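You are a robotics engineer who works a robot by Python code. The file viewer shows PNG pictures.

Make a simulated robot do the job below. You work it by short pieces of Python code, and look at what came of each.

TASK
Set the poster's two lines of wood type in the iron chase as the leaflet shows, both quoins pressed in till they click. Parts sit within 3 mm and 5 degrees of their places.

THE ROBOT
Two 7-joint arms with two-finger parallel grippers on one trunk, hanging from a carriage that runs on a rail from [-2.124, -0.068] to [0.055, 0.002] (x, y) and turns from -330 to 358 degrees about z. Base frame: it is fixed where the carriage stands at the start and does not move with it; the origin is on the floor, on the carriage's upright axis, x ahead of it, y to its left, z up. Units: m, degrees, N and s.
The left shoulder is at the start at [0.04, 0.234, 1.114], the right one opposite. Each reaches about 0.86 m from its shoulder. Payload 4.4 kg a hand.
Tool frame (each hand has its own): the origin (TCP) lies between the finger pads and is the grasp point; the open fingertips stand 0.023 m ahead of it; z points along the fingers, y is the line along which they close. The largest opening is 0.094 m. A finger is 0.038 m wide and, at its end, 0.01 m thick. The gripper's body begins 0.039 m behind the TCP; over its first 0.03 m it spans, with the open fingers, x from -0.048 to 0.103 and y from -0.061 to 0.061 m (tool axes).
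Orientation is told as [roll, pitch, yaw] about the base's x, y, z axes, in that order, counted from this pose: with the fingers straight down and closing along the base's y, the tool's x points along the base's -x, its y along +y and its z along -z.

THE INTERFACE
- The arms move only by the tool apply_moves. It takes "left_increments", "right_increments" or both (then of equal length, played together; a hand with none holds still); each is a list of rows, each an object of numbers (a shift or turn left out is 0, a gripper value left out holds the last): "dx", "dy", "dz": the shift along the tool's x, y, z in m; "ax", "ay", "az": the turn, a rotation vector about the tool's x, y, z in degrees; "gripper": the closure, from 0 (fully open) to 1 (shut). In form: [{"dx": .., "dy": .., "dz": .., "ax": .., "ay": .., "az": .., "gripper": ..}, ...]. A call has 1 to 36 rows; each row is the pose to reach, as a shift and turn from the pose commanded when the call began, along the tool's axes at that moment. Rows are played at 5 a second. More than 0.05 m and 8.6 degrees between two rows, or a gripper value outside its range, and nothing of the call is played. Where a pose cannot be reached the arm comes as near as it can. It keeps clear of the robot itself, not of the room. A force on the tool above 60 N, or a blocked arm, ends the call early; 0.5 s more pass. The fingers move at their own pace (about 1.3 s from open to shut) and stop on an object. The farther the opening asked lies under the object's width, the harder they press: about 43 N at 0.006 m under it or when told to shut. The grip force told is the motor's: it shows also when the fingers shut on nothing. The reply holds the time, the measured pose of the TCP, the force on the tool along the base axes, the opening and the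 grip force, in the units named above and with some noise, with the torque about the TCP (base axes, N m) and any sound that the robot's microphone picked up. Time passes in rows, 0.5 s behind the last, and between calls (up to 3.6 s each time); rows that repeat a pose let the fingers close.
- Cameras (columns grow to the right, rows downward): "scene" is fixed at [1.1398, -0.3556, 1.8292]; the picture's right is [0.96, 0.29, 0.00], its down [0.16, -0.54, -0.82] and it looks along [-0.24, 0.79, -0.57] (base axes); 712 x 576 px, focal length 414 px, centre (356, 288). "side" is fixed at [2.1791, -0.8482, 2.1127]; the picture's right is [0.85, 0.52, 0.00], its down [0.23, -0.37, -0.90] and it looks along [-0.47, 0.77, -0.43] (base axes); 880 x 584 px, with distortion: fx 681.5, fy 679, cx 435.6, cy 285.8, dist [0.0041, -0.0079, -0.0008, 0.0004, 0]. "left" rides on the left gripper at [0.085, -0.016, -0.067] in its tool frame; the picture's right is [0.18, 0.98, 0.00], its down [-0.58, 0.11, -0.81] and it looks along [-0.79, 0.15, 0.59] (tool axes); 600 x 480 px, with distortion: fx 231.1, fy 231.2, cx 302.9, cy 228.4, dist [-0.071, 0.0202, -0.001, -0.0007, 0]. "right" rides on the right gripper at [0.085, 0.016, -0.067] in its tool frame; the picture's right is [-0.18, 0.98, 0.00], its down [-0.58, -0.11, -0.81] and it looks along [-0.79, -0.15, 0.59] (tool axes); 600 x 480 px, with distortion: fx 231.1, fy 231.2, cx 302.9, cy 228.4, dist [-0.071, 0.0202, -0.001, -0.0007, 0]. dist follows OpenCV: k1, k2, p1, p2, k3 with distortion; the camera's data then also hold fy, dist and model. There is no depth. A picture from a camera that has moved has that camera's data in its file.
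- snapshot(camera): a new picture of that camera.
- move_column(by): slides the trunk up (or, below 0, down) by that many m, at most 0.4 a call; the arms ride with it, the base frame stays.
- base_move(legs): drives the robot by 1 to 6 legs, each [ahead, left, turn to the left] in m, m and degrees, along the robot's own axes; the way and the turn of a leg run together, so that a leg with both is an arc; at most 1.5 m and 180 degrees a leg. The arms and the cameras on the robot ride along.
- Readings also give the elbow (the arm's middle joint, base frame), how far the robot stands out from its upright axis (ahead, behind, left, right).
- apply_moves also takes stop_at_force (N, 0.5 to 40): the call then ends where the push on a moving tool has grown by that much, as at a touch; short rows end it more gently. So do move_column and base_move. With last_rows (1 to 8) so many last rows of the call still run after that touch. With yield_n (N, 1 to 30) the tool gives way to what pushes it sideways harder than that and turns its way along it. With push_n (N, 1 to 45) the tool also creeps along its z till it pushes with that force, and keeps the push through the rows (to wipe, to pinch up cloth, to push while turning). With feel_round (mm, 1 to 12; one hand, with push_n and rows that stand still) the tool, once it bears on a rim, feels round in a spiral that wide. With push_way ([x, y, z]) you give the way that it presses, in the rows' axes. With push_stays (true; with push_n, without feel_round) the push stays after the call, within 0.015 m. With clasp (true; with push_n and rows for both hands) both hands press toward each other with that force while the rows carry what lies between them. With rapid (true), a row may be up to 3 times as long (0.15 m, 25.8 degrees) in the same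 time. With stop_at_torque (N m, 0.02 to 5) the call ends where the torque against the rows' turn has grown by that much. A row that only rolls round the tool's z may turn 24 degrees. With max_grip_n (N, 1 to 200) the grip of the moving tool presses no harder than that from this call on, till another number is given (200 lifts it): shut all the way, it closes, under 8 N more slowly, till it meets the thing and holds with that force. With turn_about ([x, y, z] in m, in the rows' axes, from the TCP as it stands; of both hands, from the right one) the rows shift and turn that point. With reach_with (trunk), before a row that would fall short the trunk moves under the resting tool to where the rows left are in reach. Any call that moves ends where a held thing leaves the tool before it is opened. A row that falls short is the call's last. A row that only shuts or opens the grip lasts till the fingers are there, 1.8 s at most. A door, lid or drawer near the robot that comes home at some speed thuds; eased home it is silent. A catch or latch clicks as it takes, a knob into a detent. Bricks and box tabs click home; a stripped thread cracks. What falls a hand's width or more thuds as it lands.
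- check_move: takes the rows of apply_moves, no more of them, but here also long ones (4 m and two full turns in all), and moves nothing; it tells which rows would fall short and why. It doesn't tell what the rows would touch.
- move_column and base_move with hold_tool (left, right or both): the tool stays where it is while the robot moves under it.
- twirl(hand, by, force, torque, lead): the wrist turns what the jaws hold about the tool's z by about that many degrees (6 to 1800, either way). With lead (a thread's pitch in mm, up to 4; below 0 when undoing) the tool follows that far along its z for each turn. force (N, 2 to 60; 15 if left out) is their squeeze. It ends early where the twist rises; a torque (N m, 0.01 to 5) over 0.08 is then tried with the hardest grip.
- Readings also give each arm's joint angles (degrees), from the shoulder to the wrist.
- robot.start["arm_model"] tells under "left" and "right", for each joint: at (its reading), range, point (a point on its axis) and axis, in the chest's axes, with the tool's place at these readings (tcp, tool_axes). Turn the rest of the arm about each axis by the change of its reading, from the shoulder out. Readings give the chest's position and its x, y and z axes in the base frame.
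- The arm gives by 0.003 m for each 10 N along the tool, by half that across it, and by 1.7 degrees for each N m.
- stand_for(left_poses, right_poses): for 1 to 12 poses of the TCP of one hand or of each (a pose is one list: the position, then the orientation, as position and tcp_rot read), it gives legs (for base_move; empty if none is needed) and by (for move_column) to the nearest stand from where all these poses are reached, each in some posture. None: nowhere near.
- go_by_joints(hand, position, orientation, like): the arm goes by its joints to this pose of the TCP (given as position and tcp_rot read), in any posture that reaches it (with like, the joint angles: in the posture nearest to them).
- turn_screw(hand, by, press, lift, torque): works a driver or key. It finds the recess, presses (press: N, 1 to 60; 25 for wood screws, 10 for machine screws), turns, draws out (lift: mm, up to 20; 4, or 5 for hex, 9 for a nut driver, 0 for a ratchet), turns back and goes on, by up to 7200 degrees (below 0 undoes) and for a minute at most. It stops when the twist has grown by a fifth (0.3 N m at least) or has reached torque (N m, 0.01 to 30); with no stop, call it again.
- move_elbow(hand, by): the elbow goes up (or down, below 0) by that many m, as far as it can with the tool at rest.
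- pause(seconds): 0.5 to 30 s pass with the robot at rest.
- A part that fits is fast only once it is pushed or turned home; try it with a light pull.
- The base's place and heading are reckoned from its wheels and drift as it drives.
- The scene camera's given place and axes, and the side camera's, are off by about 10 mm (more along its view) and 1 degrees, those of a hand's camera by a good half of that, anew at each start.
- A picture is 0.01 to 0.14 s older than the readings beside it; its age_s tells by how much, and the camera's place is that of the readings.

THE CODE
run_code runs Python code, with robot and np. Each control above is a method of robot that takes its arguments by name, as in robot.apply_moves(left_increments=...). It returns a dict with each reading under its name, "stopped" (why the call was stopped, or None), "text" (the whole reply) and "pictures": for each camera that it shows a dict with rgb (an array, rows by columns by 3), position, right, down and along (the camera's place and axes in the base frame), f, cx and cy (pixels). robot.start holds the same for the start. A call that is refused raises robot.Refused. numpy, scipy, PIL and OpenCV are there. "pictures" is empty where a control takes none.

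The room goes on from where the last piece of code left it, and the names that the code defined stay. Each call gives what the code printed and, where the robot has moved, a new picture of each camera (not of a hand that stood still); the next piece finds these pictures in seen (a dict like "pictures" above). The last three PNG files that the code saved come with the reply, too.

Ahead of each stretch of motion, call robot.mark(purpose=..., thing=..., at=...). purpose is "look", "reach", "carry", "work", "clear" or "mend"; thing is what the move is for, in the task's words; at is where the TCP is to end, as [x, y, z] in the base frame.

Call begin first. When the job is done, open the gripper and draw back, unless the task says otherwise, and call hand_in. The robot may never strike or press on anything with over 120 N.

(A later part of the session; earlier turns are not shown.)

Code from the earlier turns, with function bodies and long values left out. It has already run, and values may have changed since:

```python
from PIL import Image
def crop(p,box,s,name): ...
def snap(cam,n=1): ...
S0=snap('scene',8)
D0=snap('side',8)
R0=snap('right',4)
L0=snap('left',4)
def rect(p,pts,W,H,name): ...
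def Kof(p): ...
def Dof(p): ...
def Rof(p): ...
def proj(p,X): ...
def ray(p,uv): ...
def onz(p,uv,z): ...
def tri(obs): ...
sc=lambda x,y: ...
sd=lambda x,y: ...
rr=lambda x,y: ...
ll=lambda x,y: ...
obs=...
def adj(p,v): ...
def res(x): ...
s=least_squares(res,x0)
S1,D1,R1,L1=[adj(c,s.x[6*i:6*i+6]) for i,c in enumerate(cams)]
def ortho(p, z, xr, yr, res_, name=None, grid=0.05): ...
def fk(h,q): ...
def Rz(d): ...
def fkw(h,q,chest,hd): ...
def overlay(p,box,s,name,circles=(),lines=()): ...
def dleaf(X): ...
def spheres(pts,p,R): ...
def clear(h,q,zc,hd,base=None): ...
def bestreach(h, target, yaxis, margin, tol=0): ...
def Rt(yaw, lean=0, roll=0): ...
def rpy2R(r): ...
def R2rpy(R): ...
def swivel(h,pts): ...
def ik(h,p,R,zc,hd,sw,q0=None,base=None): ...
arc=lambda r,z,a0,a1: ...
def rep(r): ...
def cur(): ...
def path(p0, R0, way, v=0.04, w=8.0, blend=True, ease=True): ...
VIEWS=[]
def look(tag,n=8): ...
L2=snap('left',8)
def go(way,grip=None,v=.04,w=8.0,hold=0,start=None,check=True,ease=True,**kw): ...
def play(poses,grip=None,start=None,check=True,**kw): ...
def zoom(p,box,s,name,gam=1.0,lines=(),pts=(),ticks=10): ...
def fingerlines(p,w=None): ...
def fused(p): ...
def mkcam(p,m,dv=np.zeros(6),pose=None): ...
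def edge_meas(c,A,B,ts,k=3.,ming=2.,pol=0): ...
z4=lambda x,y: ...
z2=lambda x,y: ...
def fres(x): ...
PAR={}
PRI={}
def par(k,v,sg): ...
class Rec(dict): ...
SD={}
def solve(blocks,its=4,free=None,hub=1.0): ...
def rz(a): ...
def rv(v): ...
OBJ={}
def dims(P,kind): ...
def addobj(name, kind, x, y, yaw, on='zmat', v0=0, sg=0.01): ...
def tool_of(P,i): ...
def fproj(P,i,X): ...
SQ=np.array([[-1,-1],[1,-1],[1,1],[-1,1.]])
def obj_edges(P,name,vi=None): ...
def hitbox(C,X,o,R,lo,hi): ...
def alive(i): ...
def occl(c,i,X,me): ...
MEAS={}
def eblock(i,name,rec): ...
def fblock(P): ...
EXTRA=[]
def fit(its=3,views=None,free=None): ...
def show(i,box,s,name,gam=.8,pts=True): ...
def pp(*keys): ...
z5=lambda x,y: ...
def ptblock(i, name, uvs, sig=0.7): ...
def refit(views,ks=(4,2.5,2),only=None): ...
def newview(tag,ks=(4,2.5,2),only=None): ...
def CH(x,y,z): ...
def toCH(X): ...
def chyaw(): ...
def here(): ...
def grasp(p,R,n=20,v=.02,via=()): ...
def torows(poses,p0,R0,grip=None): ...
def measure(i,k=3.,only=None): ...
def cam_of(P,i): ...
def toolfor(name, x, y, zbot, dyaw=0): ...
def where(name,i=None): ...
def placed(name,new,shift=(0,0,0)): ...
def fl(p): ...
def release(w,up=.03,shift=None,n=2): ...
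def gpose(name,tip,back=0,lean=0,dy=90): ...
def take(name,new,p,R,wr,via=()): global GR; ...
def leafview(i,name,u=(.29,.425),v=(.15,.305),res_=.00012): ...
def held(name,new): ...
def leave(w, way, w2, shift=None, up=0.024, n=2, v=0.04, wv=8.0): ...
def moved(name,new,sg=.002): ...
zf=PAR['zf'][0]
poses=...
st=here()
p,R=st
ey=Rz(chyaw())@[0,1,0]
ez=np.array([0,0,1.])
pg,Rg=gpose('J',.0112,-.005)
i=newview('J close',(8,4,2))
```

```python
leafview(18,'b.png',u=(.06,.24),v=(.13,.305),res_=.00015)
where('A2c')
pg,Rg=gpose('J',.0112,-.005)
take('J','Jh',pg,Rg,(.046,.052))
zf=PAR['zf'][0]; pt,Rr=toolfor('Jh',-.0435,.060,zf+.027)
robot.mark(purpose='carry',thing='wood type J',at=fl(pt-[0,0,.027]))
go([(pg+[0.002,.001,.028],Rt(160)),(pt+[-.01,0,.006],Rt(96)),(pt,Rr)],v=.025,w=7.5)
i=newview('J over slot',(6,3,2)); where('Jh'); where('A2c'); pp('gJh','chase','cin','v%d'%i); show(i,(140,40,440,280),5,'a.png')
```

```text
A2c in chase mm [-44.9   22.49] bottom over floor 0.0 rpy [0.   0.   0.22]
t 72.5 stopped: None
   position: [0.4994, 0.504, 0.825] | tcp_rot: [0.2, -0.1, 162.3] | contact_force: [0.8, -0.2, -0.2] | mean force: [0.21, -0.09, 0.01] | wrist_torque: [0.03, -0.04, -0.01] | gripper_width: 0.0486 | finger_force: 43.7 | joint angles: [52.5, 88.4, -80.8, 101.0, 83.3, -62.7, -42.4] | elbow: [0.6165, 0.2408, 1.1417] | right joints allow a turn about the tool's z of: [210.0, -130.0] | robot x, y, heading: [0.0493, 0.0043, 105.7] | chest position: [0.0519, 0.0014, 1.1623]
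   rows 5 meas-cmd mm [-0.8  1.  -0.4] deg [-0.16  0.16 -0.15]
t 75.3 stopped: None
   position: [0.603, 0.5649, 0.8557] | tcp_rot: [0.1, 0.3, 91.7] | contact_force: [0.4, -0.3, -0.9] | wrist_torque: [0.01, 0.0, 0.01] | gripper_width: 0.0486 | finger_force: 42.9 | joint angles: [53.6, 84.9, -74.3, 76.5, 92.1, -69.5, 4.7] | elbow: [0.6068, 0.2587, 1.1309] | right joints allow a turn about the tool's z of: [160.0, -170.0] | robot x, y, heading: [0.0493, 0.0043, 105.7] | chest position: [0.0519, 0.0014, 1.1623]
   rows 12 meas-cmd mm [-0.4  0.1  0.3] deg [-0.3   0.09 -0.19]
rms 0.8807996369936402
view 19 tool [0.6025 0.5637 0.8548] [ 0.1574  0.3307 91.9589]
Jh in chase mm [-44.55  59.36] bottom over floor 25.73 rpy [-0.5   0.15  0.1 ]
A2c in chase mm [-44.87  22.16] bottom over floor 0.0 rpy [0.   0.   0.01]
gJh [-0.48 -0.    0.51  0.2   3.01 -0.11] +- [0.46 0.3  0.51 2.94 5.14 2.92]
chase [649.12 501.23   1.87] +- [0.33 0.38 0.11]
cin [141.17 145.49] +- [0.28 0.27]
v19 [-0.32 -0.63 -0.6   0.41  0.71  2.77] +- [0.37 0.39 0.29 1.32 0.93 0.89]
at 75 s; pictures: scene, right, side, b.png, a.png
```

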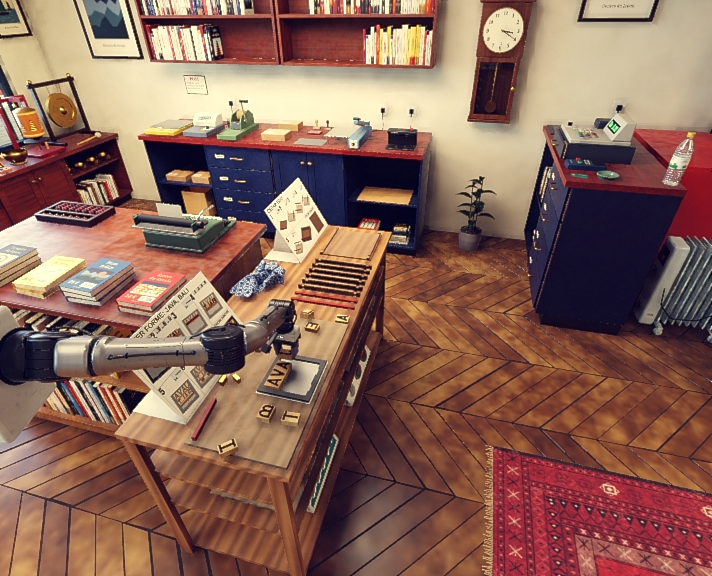

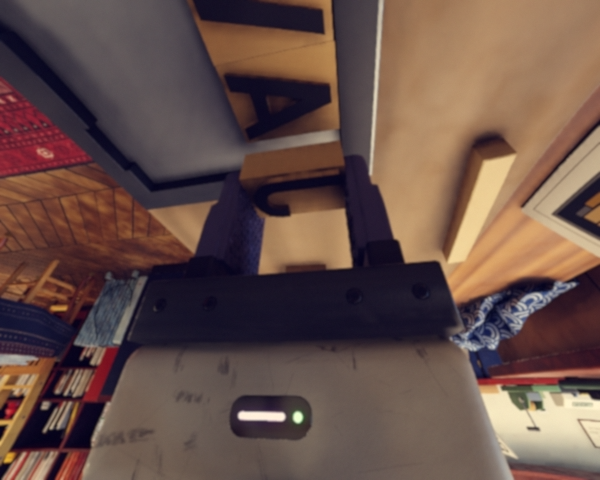

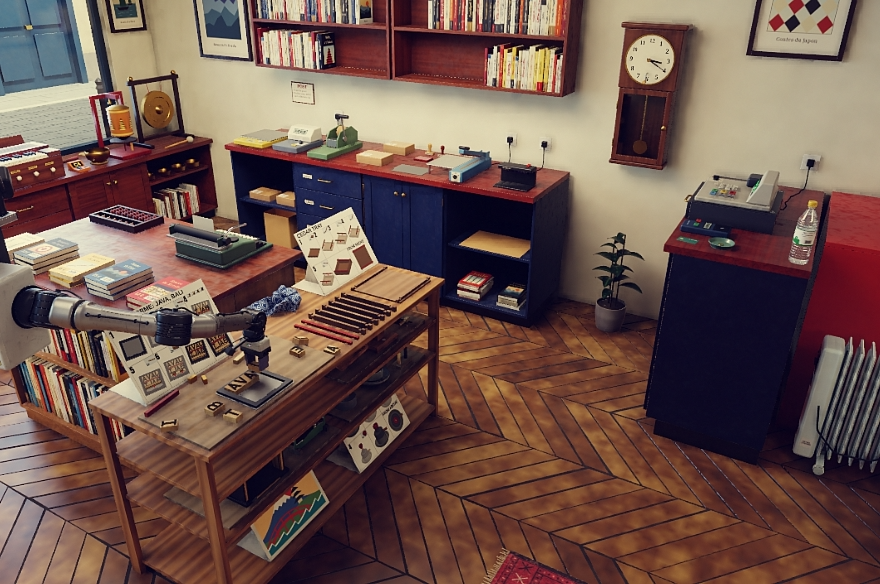

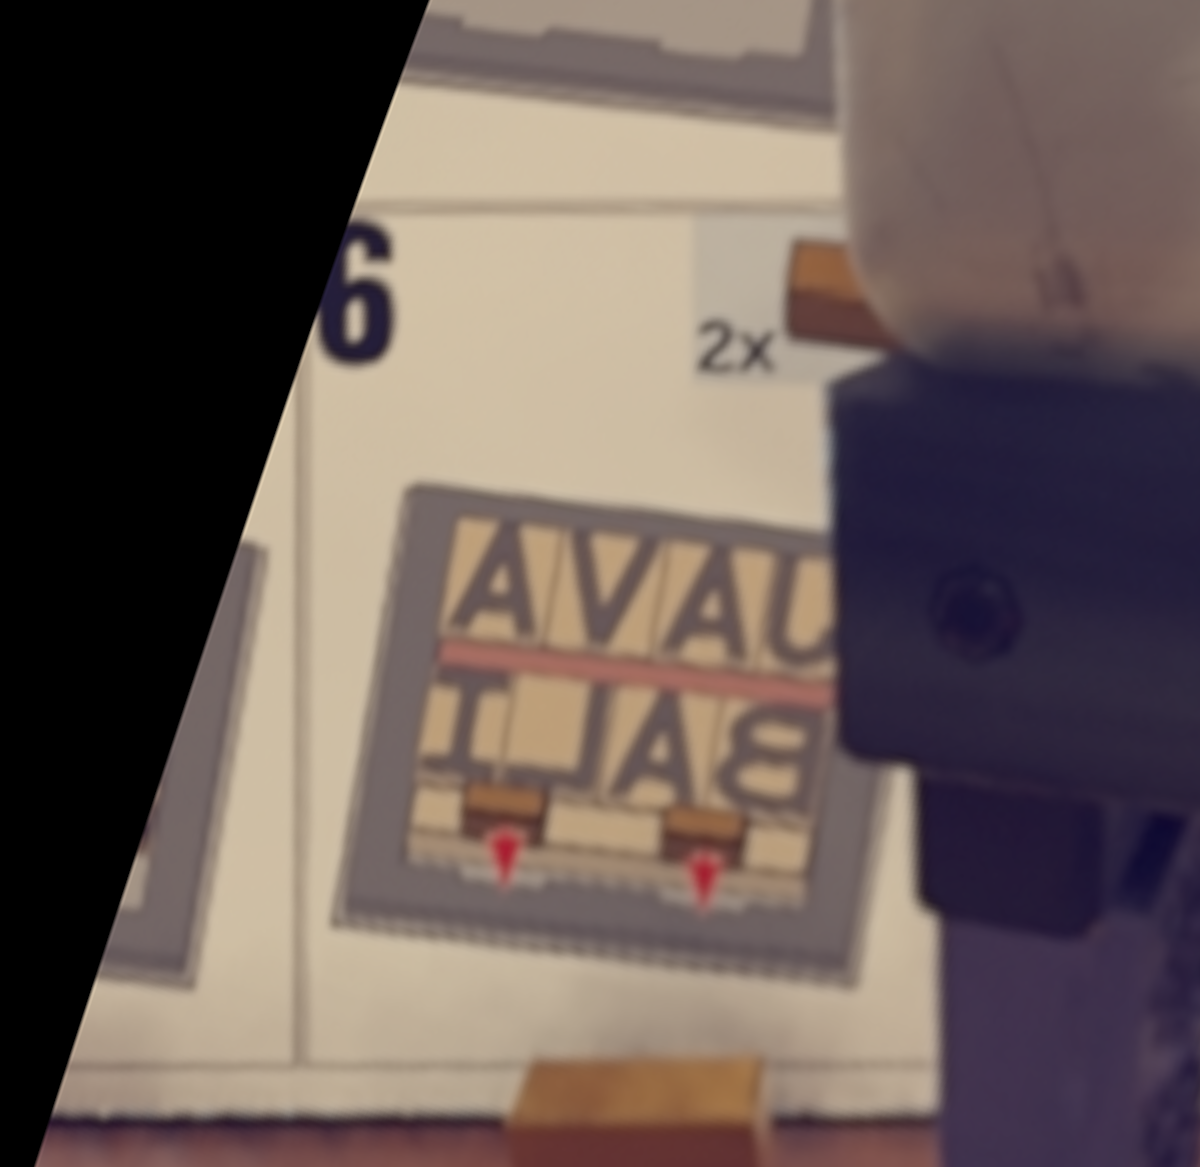

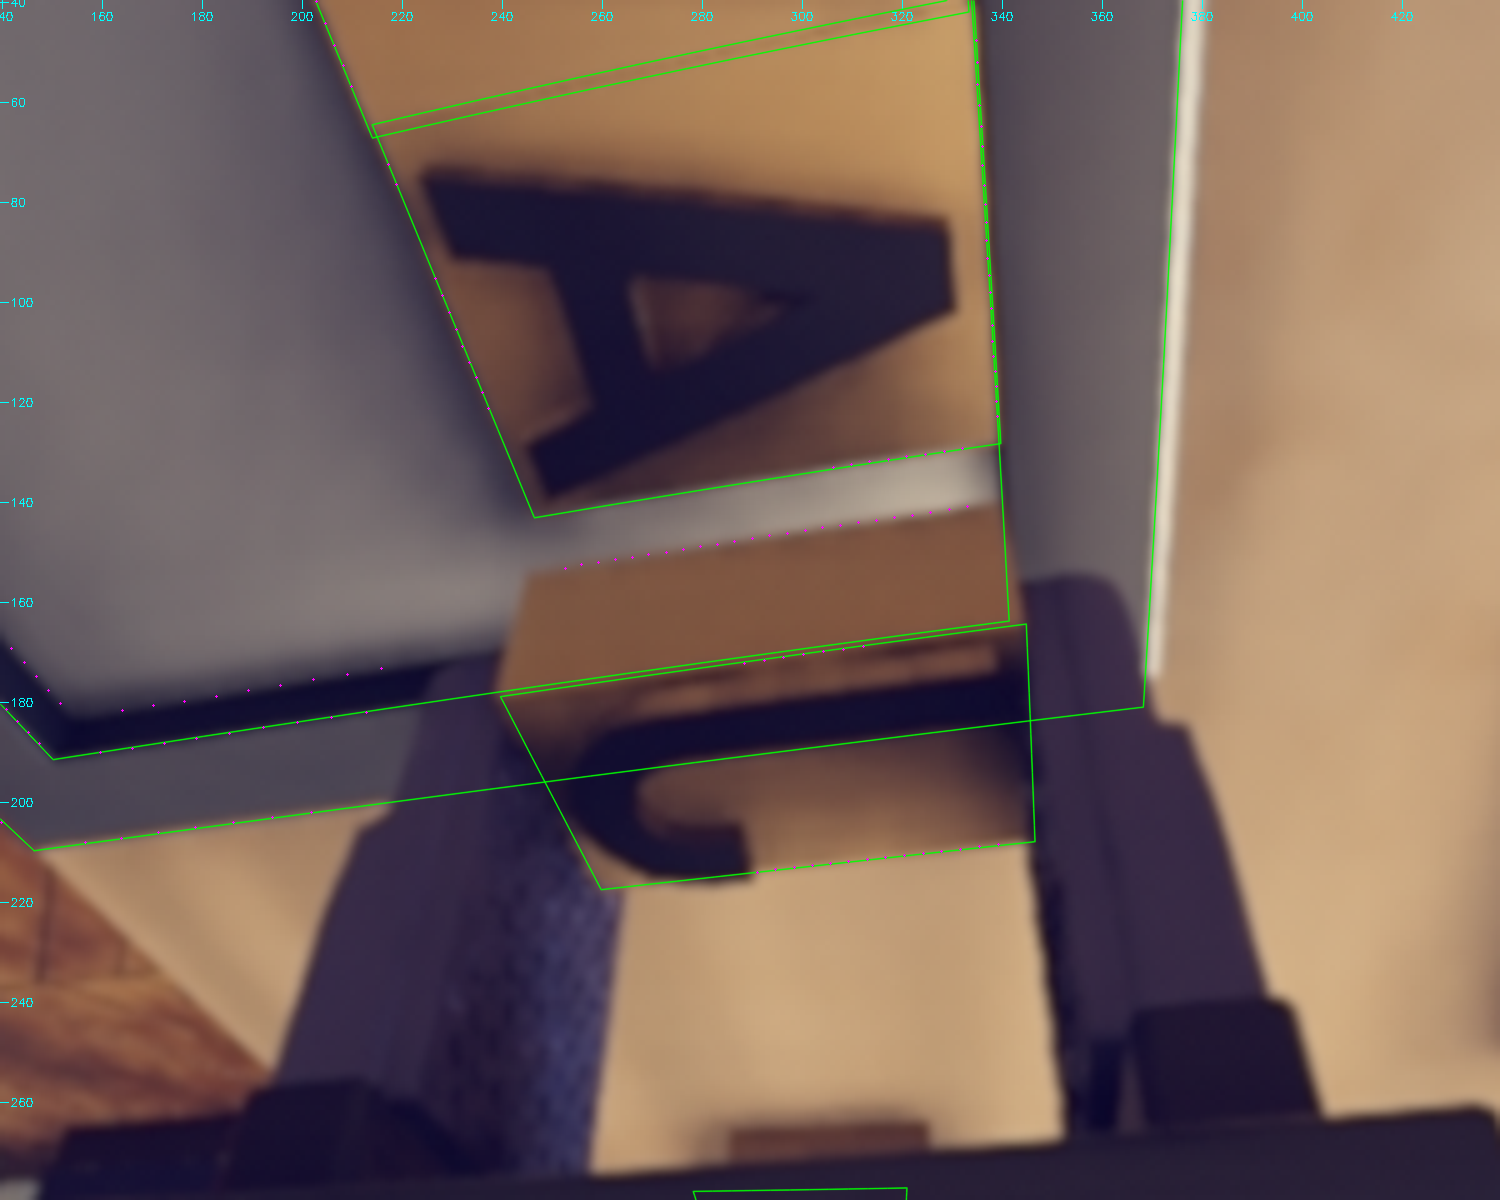

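```python
zf=PAR['zf'][0]; st=here()
poses=[toolfor('Jh',x/1e3,y/1e3,zf+z/1e3) for x,y,z in [(-44.2,59,22),(-44,58.6,17.5),(-43.9,57.6,14),(-43.9,56.7,12),(-43.9,56.5,10),(-44,56.5,7.5),(-44.3,56.7,4.5),(-44.6,56.9,1.8),(-44.7,57,0)]]
play(poses,None,st,stop_at_force=5)
i=newview('J down',(5,3,2)); where('Jh'); where('A2c'); pp('chase'); zoom(VIEWS[i],(140,40,440,280),5,'b.png',.7)
```

```text
t 77.5 stopped: None
   position: [0.6018, 0.5631, 0.8293] | tcp_rot: [-0.1, -0.7, 92.0] | contact_force: [0.5, 0.0, -0.2] | wrist_torque: [0.0, 0.02, 0.01] | gripper_width: 0.0486 | finger_force: 42.6 | joint angles: [51.2, 83.8, -75.4, 75.6, 92.0, -65.3, 4.8] | elbow: [0.6041, 0.2626, 1.1234] | right joints allow a turn about the tool's z of: [160.0, -170.0] | robot x, y, heading: [0.0493, 0.0043, 105.7] | chest position: [0.0519, 0.0014, 1.1623]
   rows 9 meas-cmd mm [-0.6  1.9  0.2] deg [ 0.53 -0.09  0.14]
rms 0.8693807305433501
view 20 tool [0.6019 0.5624 0.8297] [-0.0826 -0.5629 91.9988]
Jh in chase mm [-45.16  58.07] bottom over floor 0.85 rpy [ 0.45 -0.11  0.15]
A2c in chase mm [-44.85  22.19] bottom over floor 0.0 rpy [0.   0.   0.04]
chase [649.12 501.27   1.87] +- [0.32 0.37 0.1 ]
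at 78 s; pictures: scene, right, side, b.png
```

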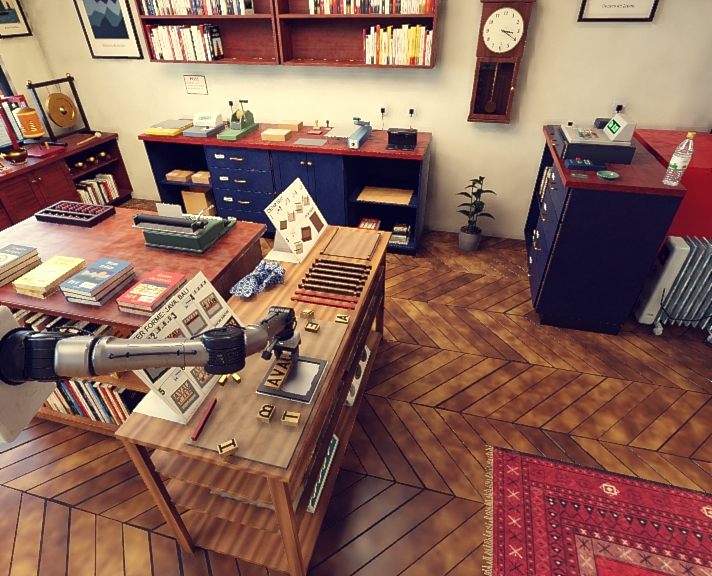

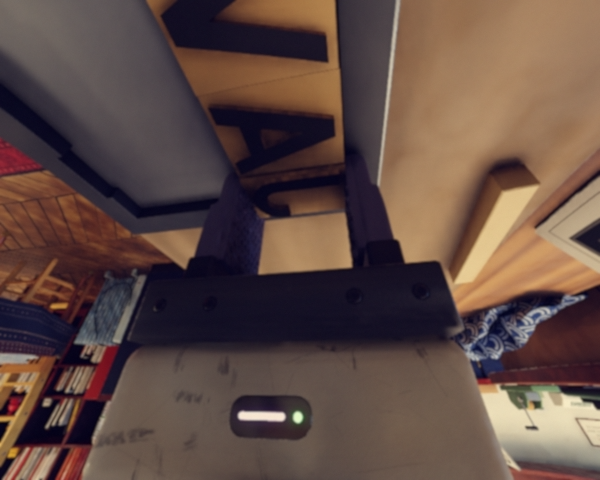

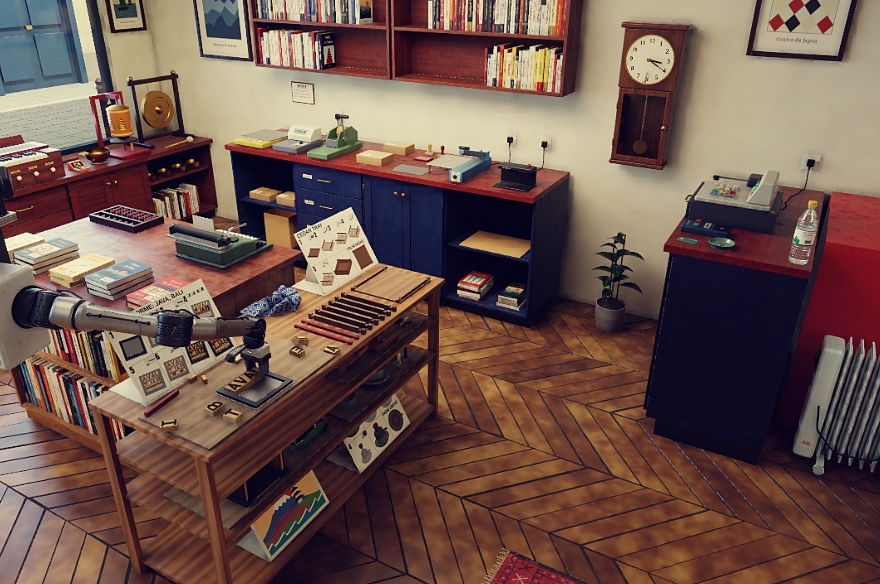

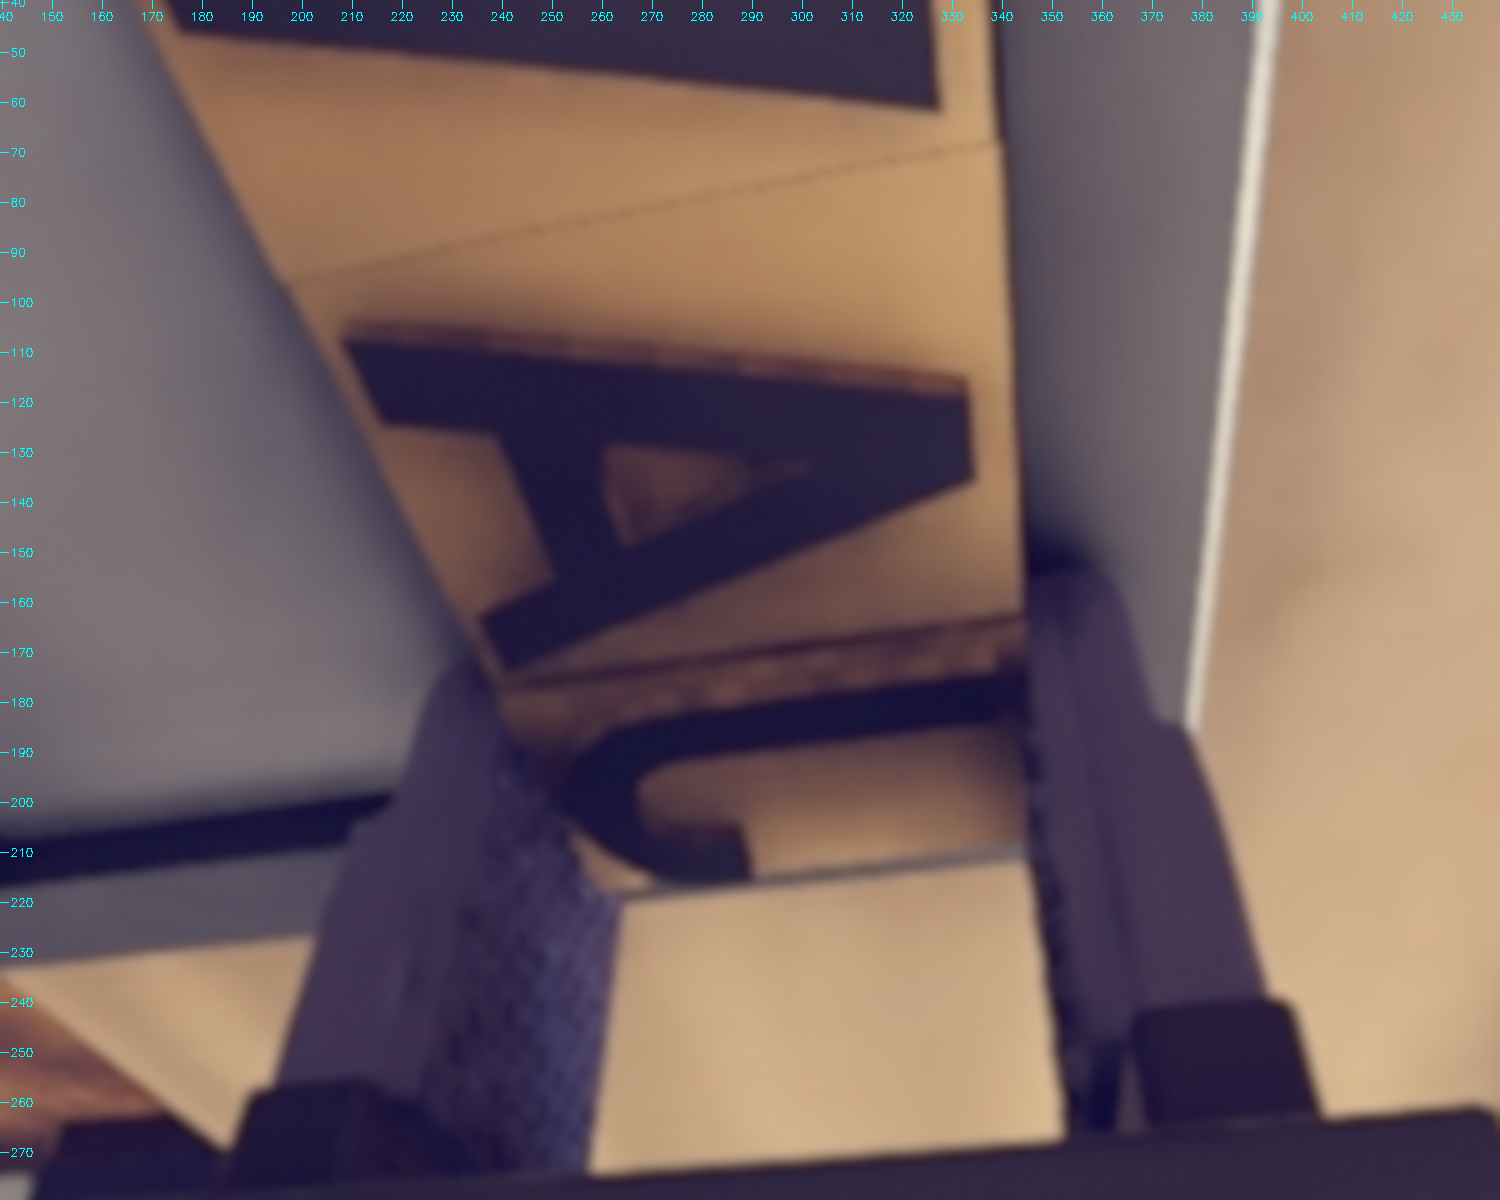

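```python
def panel(items,name,s_out=520):
    ims=[]
    for c,X,rad in items:
        u=proj(c,X)[0]; box=(int(u[0])-rad,int(u[1])-rad,int(u[0])+rad,int(u[1])+rad); zoom(c,box,s_out/(2*rad),'tmp.jpg',.8,c.get('L',()),ticks=10); ims.append(np.array(Image.open('tmp.jpg').resize((s_out,s_out)))); print(box,s_out/(2*rad))
    while len(ims)%3: ims.append(ims[0]*0)
    Image.fromarray(np.vstack([np.hstack(ims[k:k+3]) for k in range(0,len(ims),3)])).save(name)
L2c=mkcam(L2,np.zeros(6)) if False else adj(L2,s.x[18:24])
XL=[.568,.824,.80]
panel([(S1,XL,13),(D1,XL,13),(L1,XL,20),(L2c,XL,20),(cam_of(PAR,14),XL,26),(cam_of(PAR,8),XL,26)],'a.png')
XA=[.713,.832,.80]
panel([(S1,XA,13),(D1,XA,13),(cam_of(PAR,1),XA,20),(L2c,XA,20),(cam_of(PAR,14),XA,52),(cam_of(PAR,13),[.56,.81,.80],40)],'b.png')
```

```text
(291, 299, 317, 325) 20.0
(285, 325, 311, 351) 20.0
(440, 205, 480, 245) 13.0
(344, 215, 384, 255) 13.0
(165, 211, 217, 263) 10.0
(-39, 205, 13, 257) 10.0
(326, 304, 352, 330) 20.0
(316, 334, 342, 360) 20.0
(519, 166, 559, 206) 13.0
(318, 239, 358, 279) 13.0
(-35, 122, 69, 226) 5.0
(128, -82, 208, -2) 6.5
at 78 s; pictures: a.png, b.png
```

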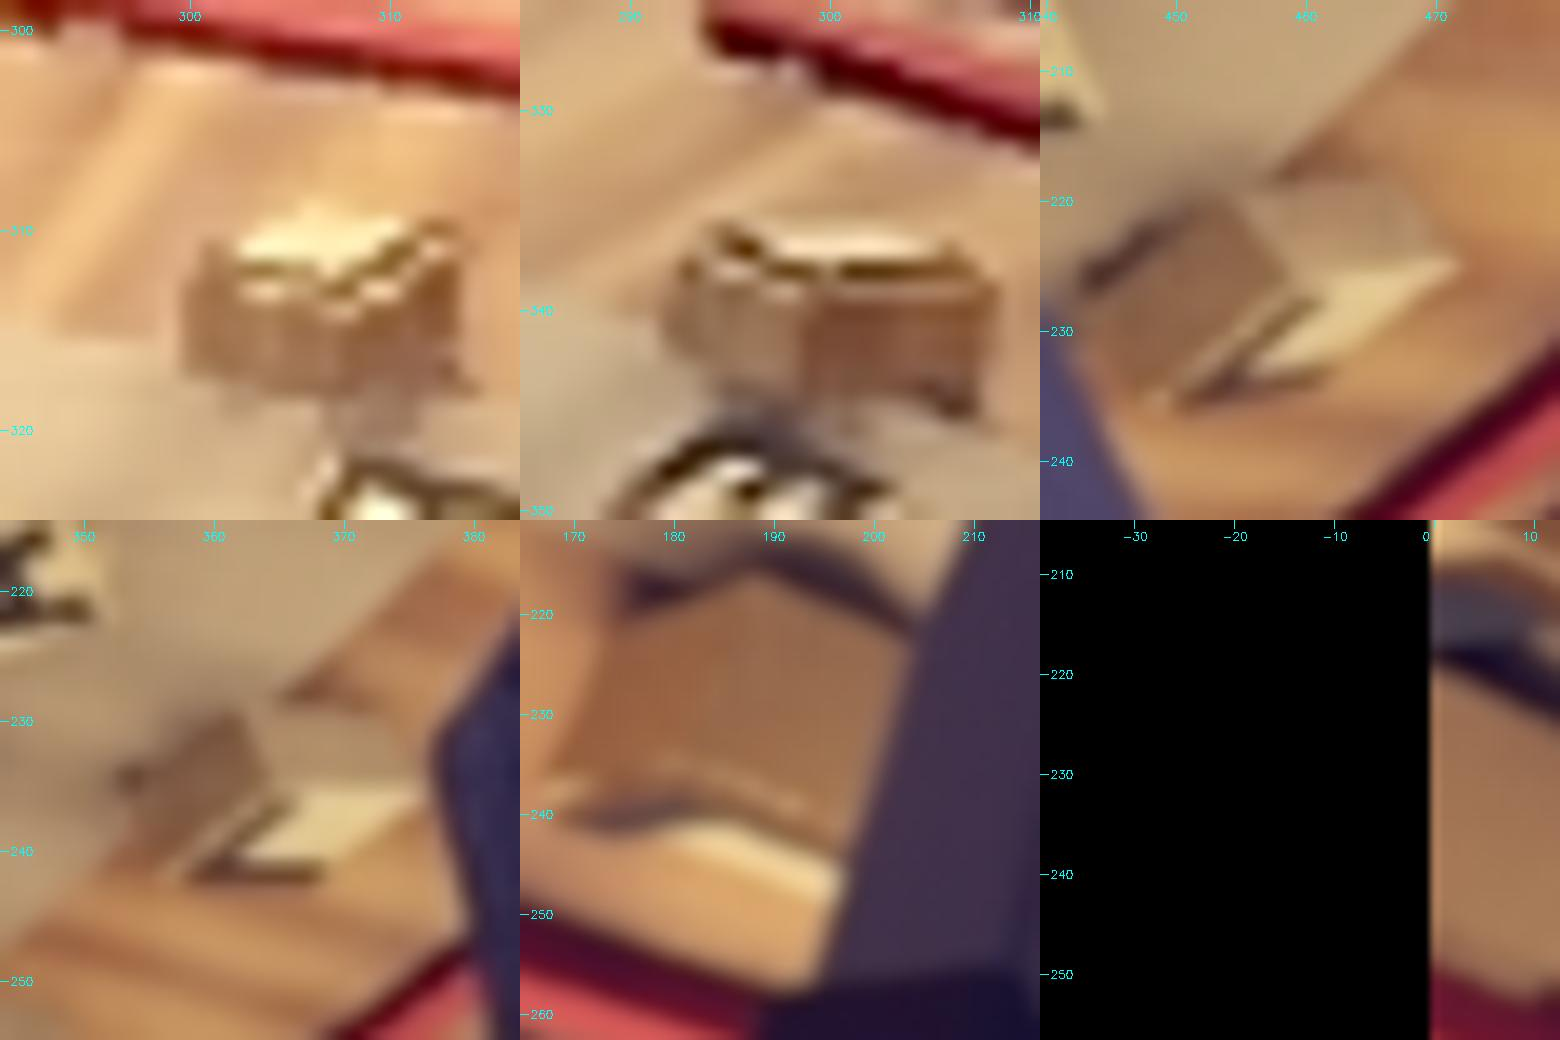

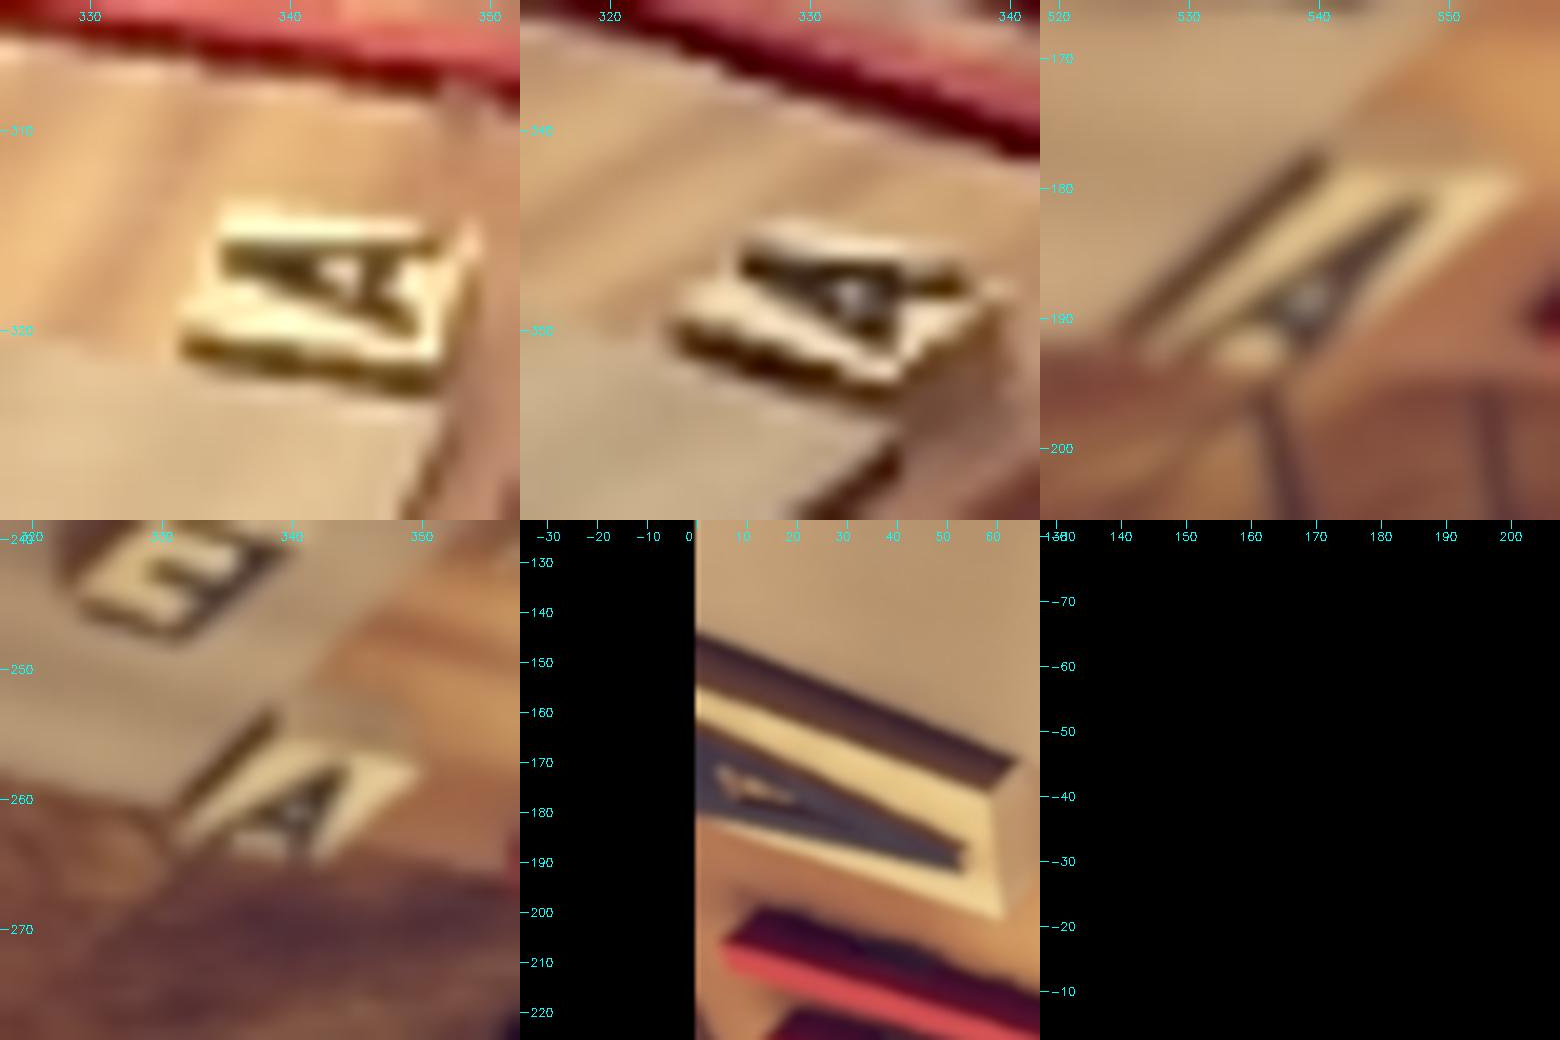

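```python
def pz(box,s_,col,row): return lambda x,y:np.array([(x-520*col+.5)/s_+box[0]-.5,(y-520*row+.5)/s_+box[1]-.5])
aS=pz((291,299),20,0,0); aD=pz((285,325),20,1,0); aL=pz((440,205),13,2,0); aL2=pz((344,215),13,0,1); a14=pz((165,211),10,1,1)
bS=pz((326,304),20,0,0); bD=pz((316,334),20,1,0); b1=pz((519,166),13,2,0); bL2=pz((318,239),13,0,1); b14=pz((-35,122),5,1,1)
OC={'S':S0,'D':D0,'L':L0,'L2':L2}
for k,v,sg in (('S',s.x[0:6],(.012,.017)),('D',s.x[6:12],(.012,.017)),('L',s.x[18:24],(.005,.009)),('L2',s.x[18:24],(.005,.009))):
    par('c'+k,np.zeros(6),[sg[0]]*3+[sg[1]]*3); PAR['c'+k][:]=v
def anyproj(P,k,X): return fproj(P,k,np.atleast_2d(X)) if isinstance(k,int) else proj(adj(OC[k],P['c'+k]),X)
par('Lp',[.568,.826,.807,0,0,np.radians(-115)],[.02,.02,.02,.5,.5,.5]); par('ztab',.781,.005); par('wL',.0343,.0007)
def Lfr(P,vi=None): v=P['Lp']; return v[:3].copy(),rv([v[3],v[4],0])@rz(v[5])
OBJ['L']=dict(kind='L',v0=0,v1=9999,frame=Lfr,skip=True); addobj('A3','A',.713,.832,2,on='ztab'); OBJ['A3']['skip']=True
def corner(P,n,sx,sy,b): o,R=OBJ[n]['frame'](P); d=dims(P,OBJ[n]['kind']); return o+R@[sx*d[0]/2,sy*d[1]/2,-b*d[2]]
z26=lambda x,y:np.array([x+.5,y+.5])/2.6-.5
PT=[('L',(1,1,0),[('S',aS(340,318)),('D',aD(798,296)),('L',aL(1150,403)),('L2',aL2(165,875)),(14,a14(668,763))]),
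('L',(1,-1,0),[('L',aL(1295,287)),('L2',aL2(272,785)),(13,z26(428,45))]),
('L',(-1,-1,0),[('L',aL(1462,262)),('L2',aL2(428,797))]),
('L',(-1,1,0),[('S',aS(465,235)),('D',aD(1000,285)),(14,a14(545,785))]),
('L',(1,-1,1),[('S',aS(188,375)),('L',aL(1228,192)),('L2',aL2(240,712)),(13,z26(512,55))]),
('L',(1,1,1),[('S',aS(335,400)),('D',aD(800,400)),(14,a14(760,572))]),
('L',(-1,1,1),[('D',aD(978,405)),(14,a14(607,635))]),
('A3',(-1,-1,0),[('S',bS(175,335)),('D',bD(665,305)),(1,b1(1335,172)),('L2',bL2(283,737)),(14,b14(990,793))]),
('A3',(-1,1,0),[('S',bS(225,200)),(1,b1(1522,180)),('L2',bL2(422,768)),(14,b14(1002,918))]),
('A3',(1,-1,0),[('S',bS(437,365)),('D',bD(890,378))]),('A3',(1,1,0),[('S',bS(485,232)),('D',bD(1010,290))])]
AUX=[]
for n_,cc,ob in PT:
    for k,uv in ob: AUX.append(((lambda P,n_=n_,cc=cc,k=k,uv=uv:(anyproj(P,k,corner(P,n_,*cc))[0]-uv)/.7),1.))
ck={id(S0):'S',id(D0):'D',id(L0):'L',id(R0):0}
par('mat',[.596,.502,np.radians(1.9),.312,.62],[.01,.01,.03,.01,.01])
def matc(P,sx,sy): m=P['mat']; return rz(m[2])@[sx*m[3]/2,sy*m[4]/2,0]+[m[0],m[1],P['zmat'][0]]
sg_={'-':-1,'+':1}
PAR['oT'][:]=PRI['oT'][0]; PAR['oE'][:]=[.622,.744,0]; PAR['wE'][:]=.036
for k,ob in obs.items():
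    for p,uv in ob:
        kk=ck[id(p)]
        if k.startswith('chase'): f=lambda P,j={'--':0,'+-':1,'++':2,'-+':3}[k[-2:]]:obj_edges(P,'chase')[j,0]
        elif k.startswith('mat'): f=lambda P,k=k:matc(P,sg_[k[-2]],sg_[k[-1]])
        elif k in('L','A3'): continue
        else: f=lambda P,k=k:OBJ[k]['frame'](P)[0]
        AUX.append(((lambda P,f=f,kk=kk,uv=uv:(anyproj(P,kk,f(P))[0]-uv)/.7),1.))
AUX.append(((lambda P:(anyproj(P,13,matc(P,-1,1))[0]-z26(305,430))/.8),1.)); AUX.append(((lambda P:(anyproj(P,14,matc(P,-1,1))[0]-z26(778,688))/1),1.)); AUX.append(((lambda P:(anyproj(P,'L2',matc(P,1,1))[0]-bL2(165,812))/1),1.))
AUX+=[ptblock(14,'E',[z26(333,386),z26(516,482),z26(470,535),z26(307,457)]),ptblock(13,'E',[z26(990,181)])]
def fitall(its=4): return solve([(fblock,.5)]+EXTRA+AUX+[eblock(i,n,r) for (i,n),r in MEAS.items()],its)
print(solve(AUX,8,free=['cS','cD','cL','cL2','Lp','oA3','ztab','mat','oT','oE','wE'],hub=3)); print(fitall())
pp('ztab','oA3','mat','oE','wE','oT','wL','zmat','M'); print(PAR['Lp'][:3],np.degrees(PAR['Lp'][3:]),SD['Lp']); print(Lfr(PAR)[1])
for cc in [(1,1,1),(1,-1,1),(-1,1,1),(-1,-1,1)]: print(cc,corner(PAR,'L',*cc))
print([matc(PAR,*x) for x in SQ])
def fc(k,img=None):
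    c=cam_of(PAR,k) if isinstance(k,int) else adj(OC[k],PAR['c'+k])
    if img is not None: c['rgb']=img['rgb']
    return c
its=[]
for k,rad in (('S',13),('D',13),('L',20),('L2',20),(14,26)):
    c=fc(k); c['L']=list(obj_edges(PAR,'L')); its.append((c,XL,rad))
panel(its,'a.png')
la=np.array([[62,548],[574,66],[876,441],[486,990]])/6+[105-.5,260-.5]; lb=np.array([[58,380],[738,60],[1003,560],[364,955]])/7+[95-.5,270-.5]
for j in range(4): print('leaf',*tri([(fc('S'),la[j]),(fc('D'),lb[j])]))
```

```text
0.5875195254931134
0.8640530224525574
ztab [780.34] +- [1.07]
oA3 [712.22 833.59   2.92] +- [0.9  1.55 0.86]
mat [595.33 498.69  30.39 316.4  618.86] +- [0.73 0.57 2.12 1.4  1.27]
oE [620.98 746.11  -1.54] +- [0.61 0.77 0.64]
wE [33.85] +- [0.91]
oT [714.96 337.1    6.  ] +- [ 1.74  1.41 11.46]
wL [34.62] +- [0.45]
zmat [791.35] +- [0.48]
M [  4.32   2.81  -2.36   4.52  -4.3  -11.9 ] +- [0.28 0.22 0.4  0.55 0.6  1.66]
[0.5701 0.8236 0.8084] [-19.9673   0.5472 -96.6561] [0.0008 0.0008 0.0008 0.0107 0.0156 0.0124]
[[-0.1143  0.9934  0.0094]
 [-0.9334 -0.1106  0.3415]
 [ 0.3403  0.0303  0.9398]]
(1, 1, 1) [0.5842 0.7916 0.7993]
(1, -1, 1) [0.5498 0.7954 0.7983]
(-1, 1, 1) [0.59   0.8386 0.7822]
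(-1, -1, 1) [0.5556 0.8424 0.7811]
[array([0.4466, 0.1846, 0.7913]), array([0.7629, 0.1942, 0.7913]), array([0.744 , 0.8128, 0.7913]), array([0.4278, 0.8032, 0.7913])]
(293, 299, 319, 325) 20.0
(287, 326, 313, 352) 20.0
(439, 206, 479, 246) 13.0
(346, 215, 386, 255) 13.0
(166, 210, 218, 262) 10.0
leaf [0.2631 0.2457 1.047 ] [array([ 0.8, -0.7]), array([-0.8,  0.4])]
leaf [0.2552 0.6562 1.05  ] [array([-0.1,  0.2]), array([ 0.1, -0.2])]
leaf [0.4007 0.6631 0.7865] [array([-0.3,  0.6]), array([ 0.4, -0.6])]
leaf [0.4104 0.2444 0.7819] [array([ 0.3, -0.3]), array([-0.3,  0.2])]
at 78 s; pictures: a.png
```

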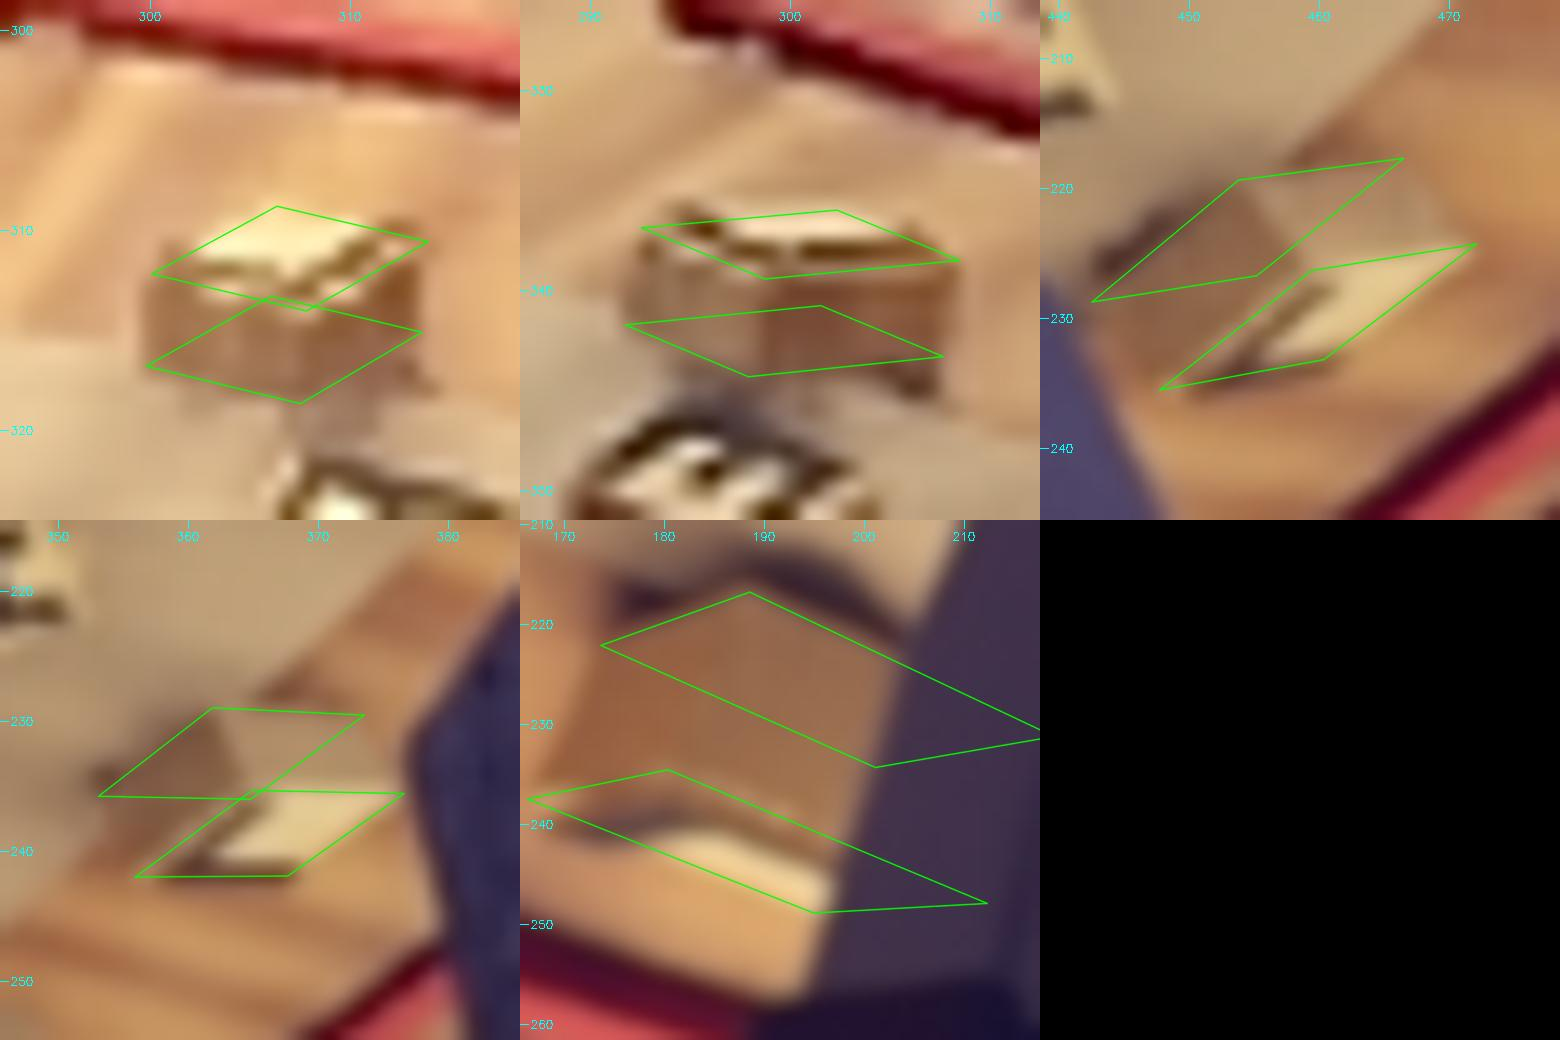

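```python
LO=np.array([0.265,0.244,1.048]); LU=np.array([-0.009,0.416,0]); LV=np.array([0.147,0.003,-0.266])
lu=LU/np.linalg.norm(LU); lv=LV-lu*(LV@lu); lvn=np.linalg.norm(lv); lv/=lvn
for k in ('Lp','oA3','ztab','oE','oT','wE'): PRI[k]=(PAR[k].copy(),SD[k]*1.5)
robot.mark(purpose='clear',thing='wood type J',at=fl(here()[0]+[0,0,.03]))
pg,Rg=gpose('red',.004,-.008)
robot.mark(purpose='reach',thing='red strip (reglet)',at=fl(pg))
leave(.058,[(here()[0]+[-.008,-.015,.033],Rt(92)),(pg+[.008,.02,.04],Rg),(pg+[0,0,.028],Rg)],.026,shift=np.array([0.0002,-.0003,-.0005])); placed('Jh','Jc',(0,-.0003))
i=newview('red close',(8,4,2)); pp('ored','dred','v%d'%i); show(i,(0,0,600,300),2.6,'a.png'); leafview(i,'b.png',u=(0,.2),v=(.24,.31),res_=.00013)
```

```text
t 81.3 stopped: None
   position: [0.4617, 0.2763, 0.8457] | tcp_rot: [-0.1, 0.4, 97.9] | contact_force: [-0.1, 0.4, 0.5] | wrist_torque: [0.0, -0.01, -0.04] | gripper_width: 0.0258 | finger_force: 0.0 | joint angles: [42.2, 112.0, -94.3, 139.7, 58.6, -46.9, 47.6] | elbow: [0.6301, 0.13, 1.2428] | right joints allow a turn about the tool's z of: [130.0, -350.0] | robot x, y, heading: [0.0493, 0.0043, 105.7] | chest position: [0.0524, 0.0003, 1.1624]
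   rows 15 meas-cmd mm [-1.2  0.2 -0.6] deg [-0.38 -0.16 -0.33]
rms 0.8749238797401143
view 21 tool [0.4614 0.2751 0.8465] [-0.0174  0.3902 97.9953]
ored [463.91 268.05   8.21] +- [0.5  0.53 0.17]
dred [ 11.58 143.69  16.49] +- [0.52 0.62 0.47]
v21 [-0.51 -0.95  0.29 -1.01  1.08  1.55] +- [0.53 0.54 0.4  1.3  1.28 1.34]
at 81 s; pictures: scene, right, side, a.png, b.png
```

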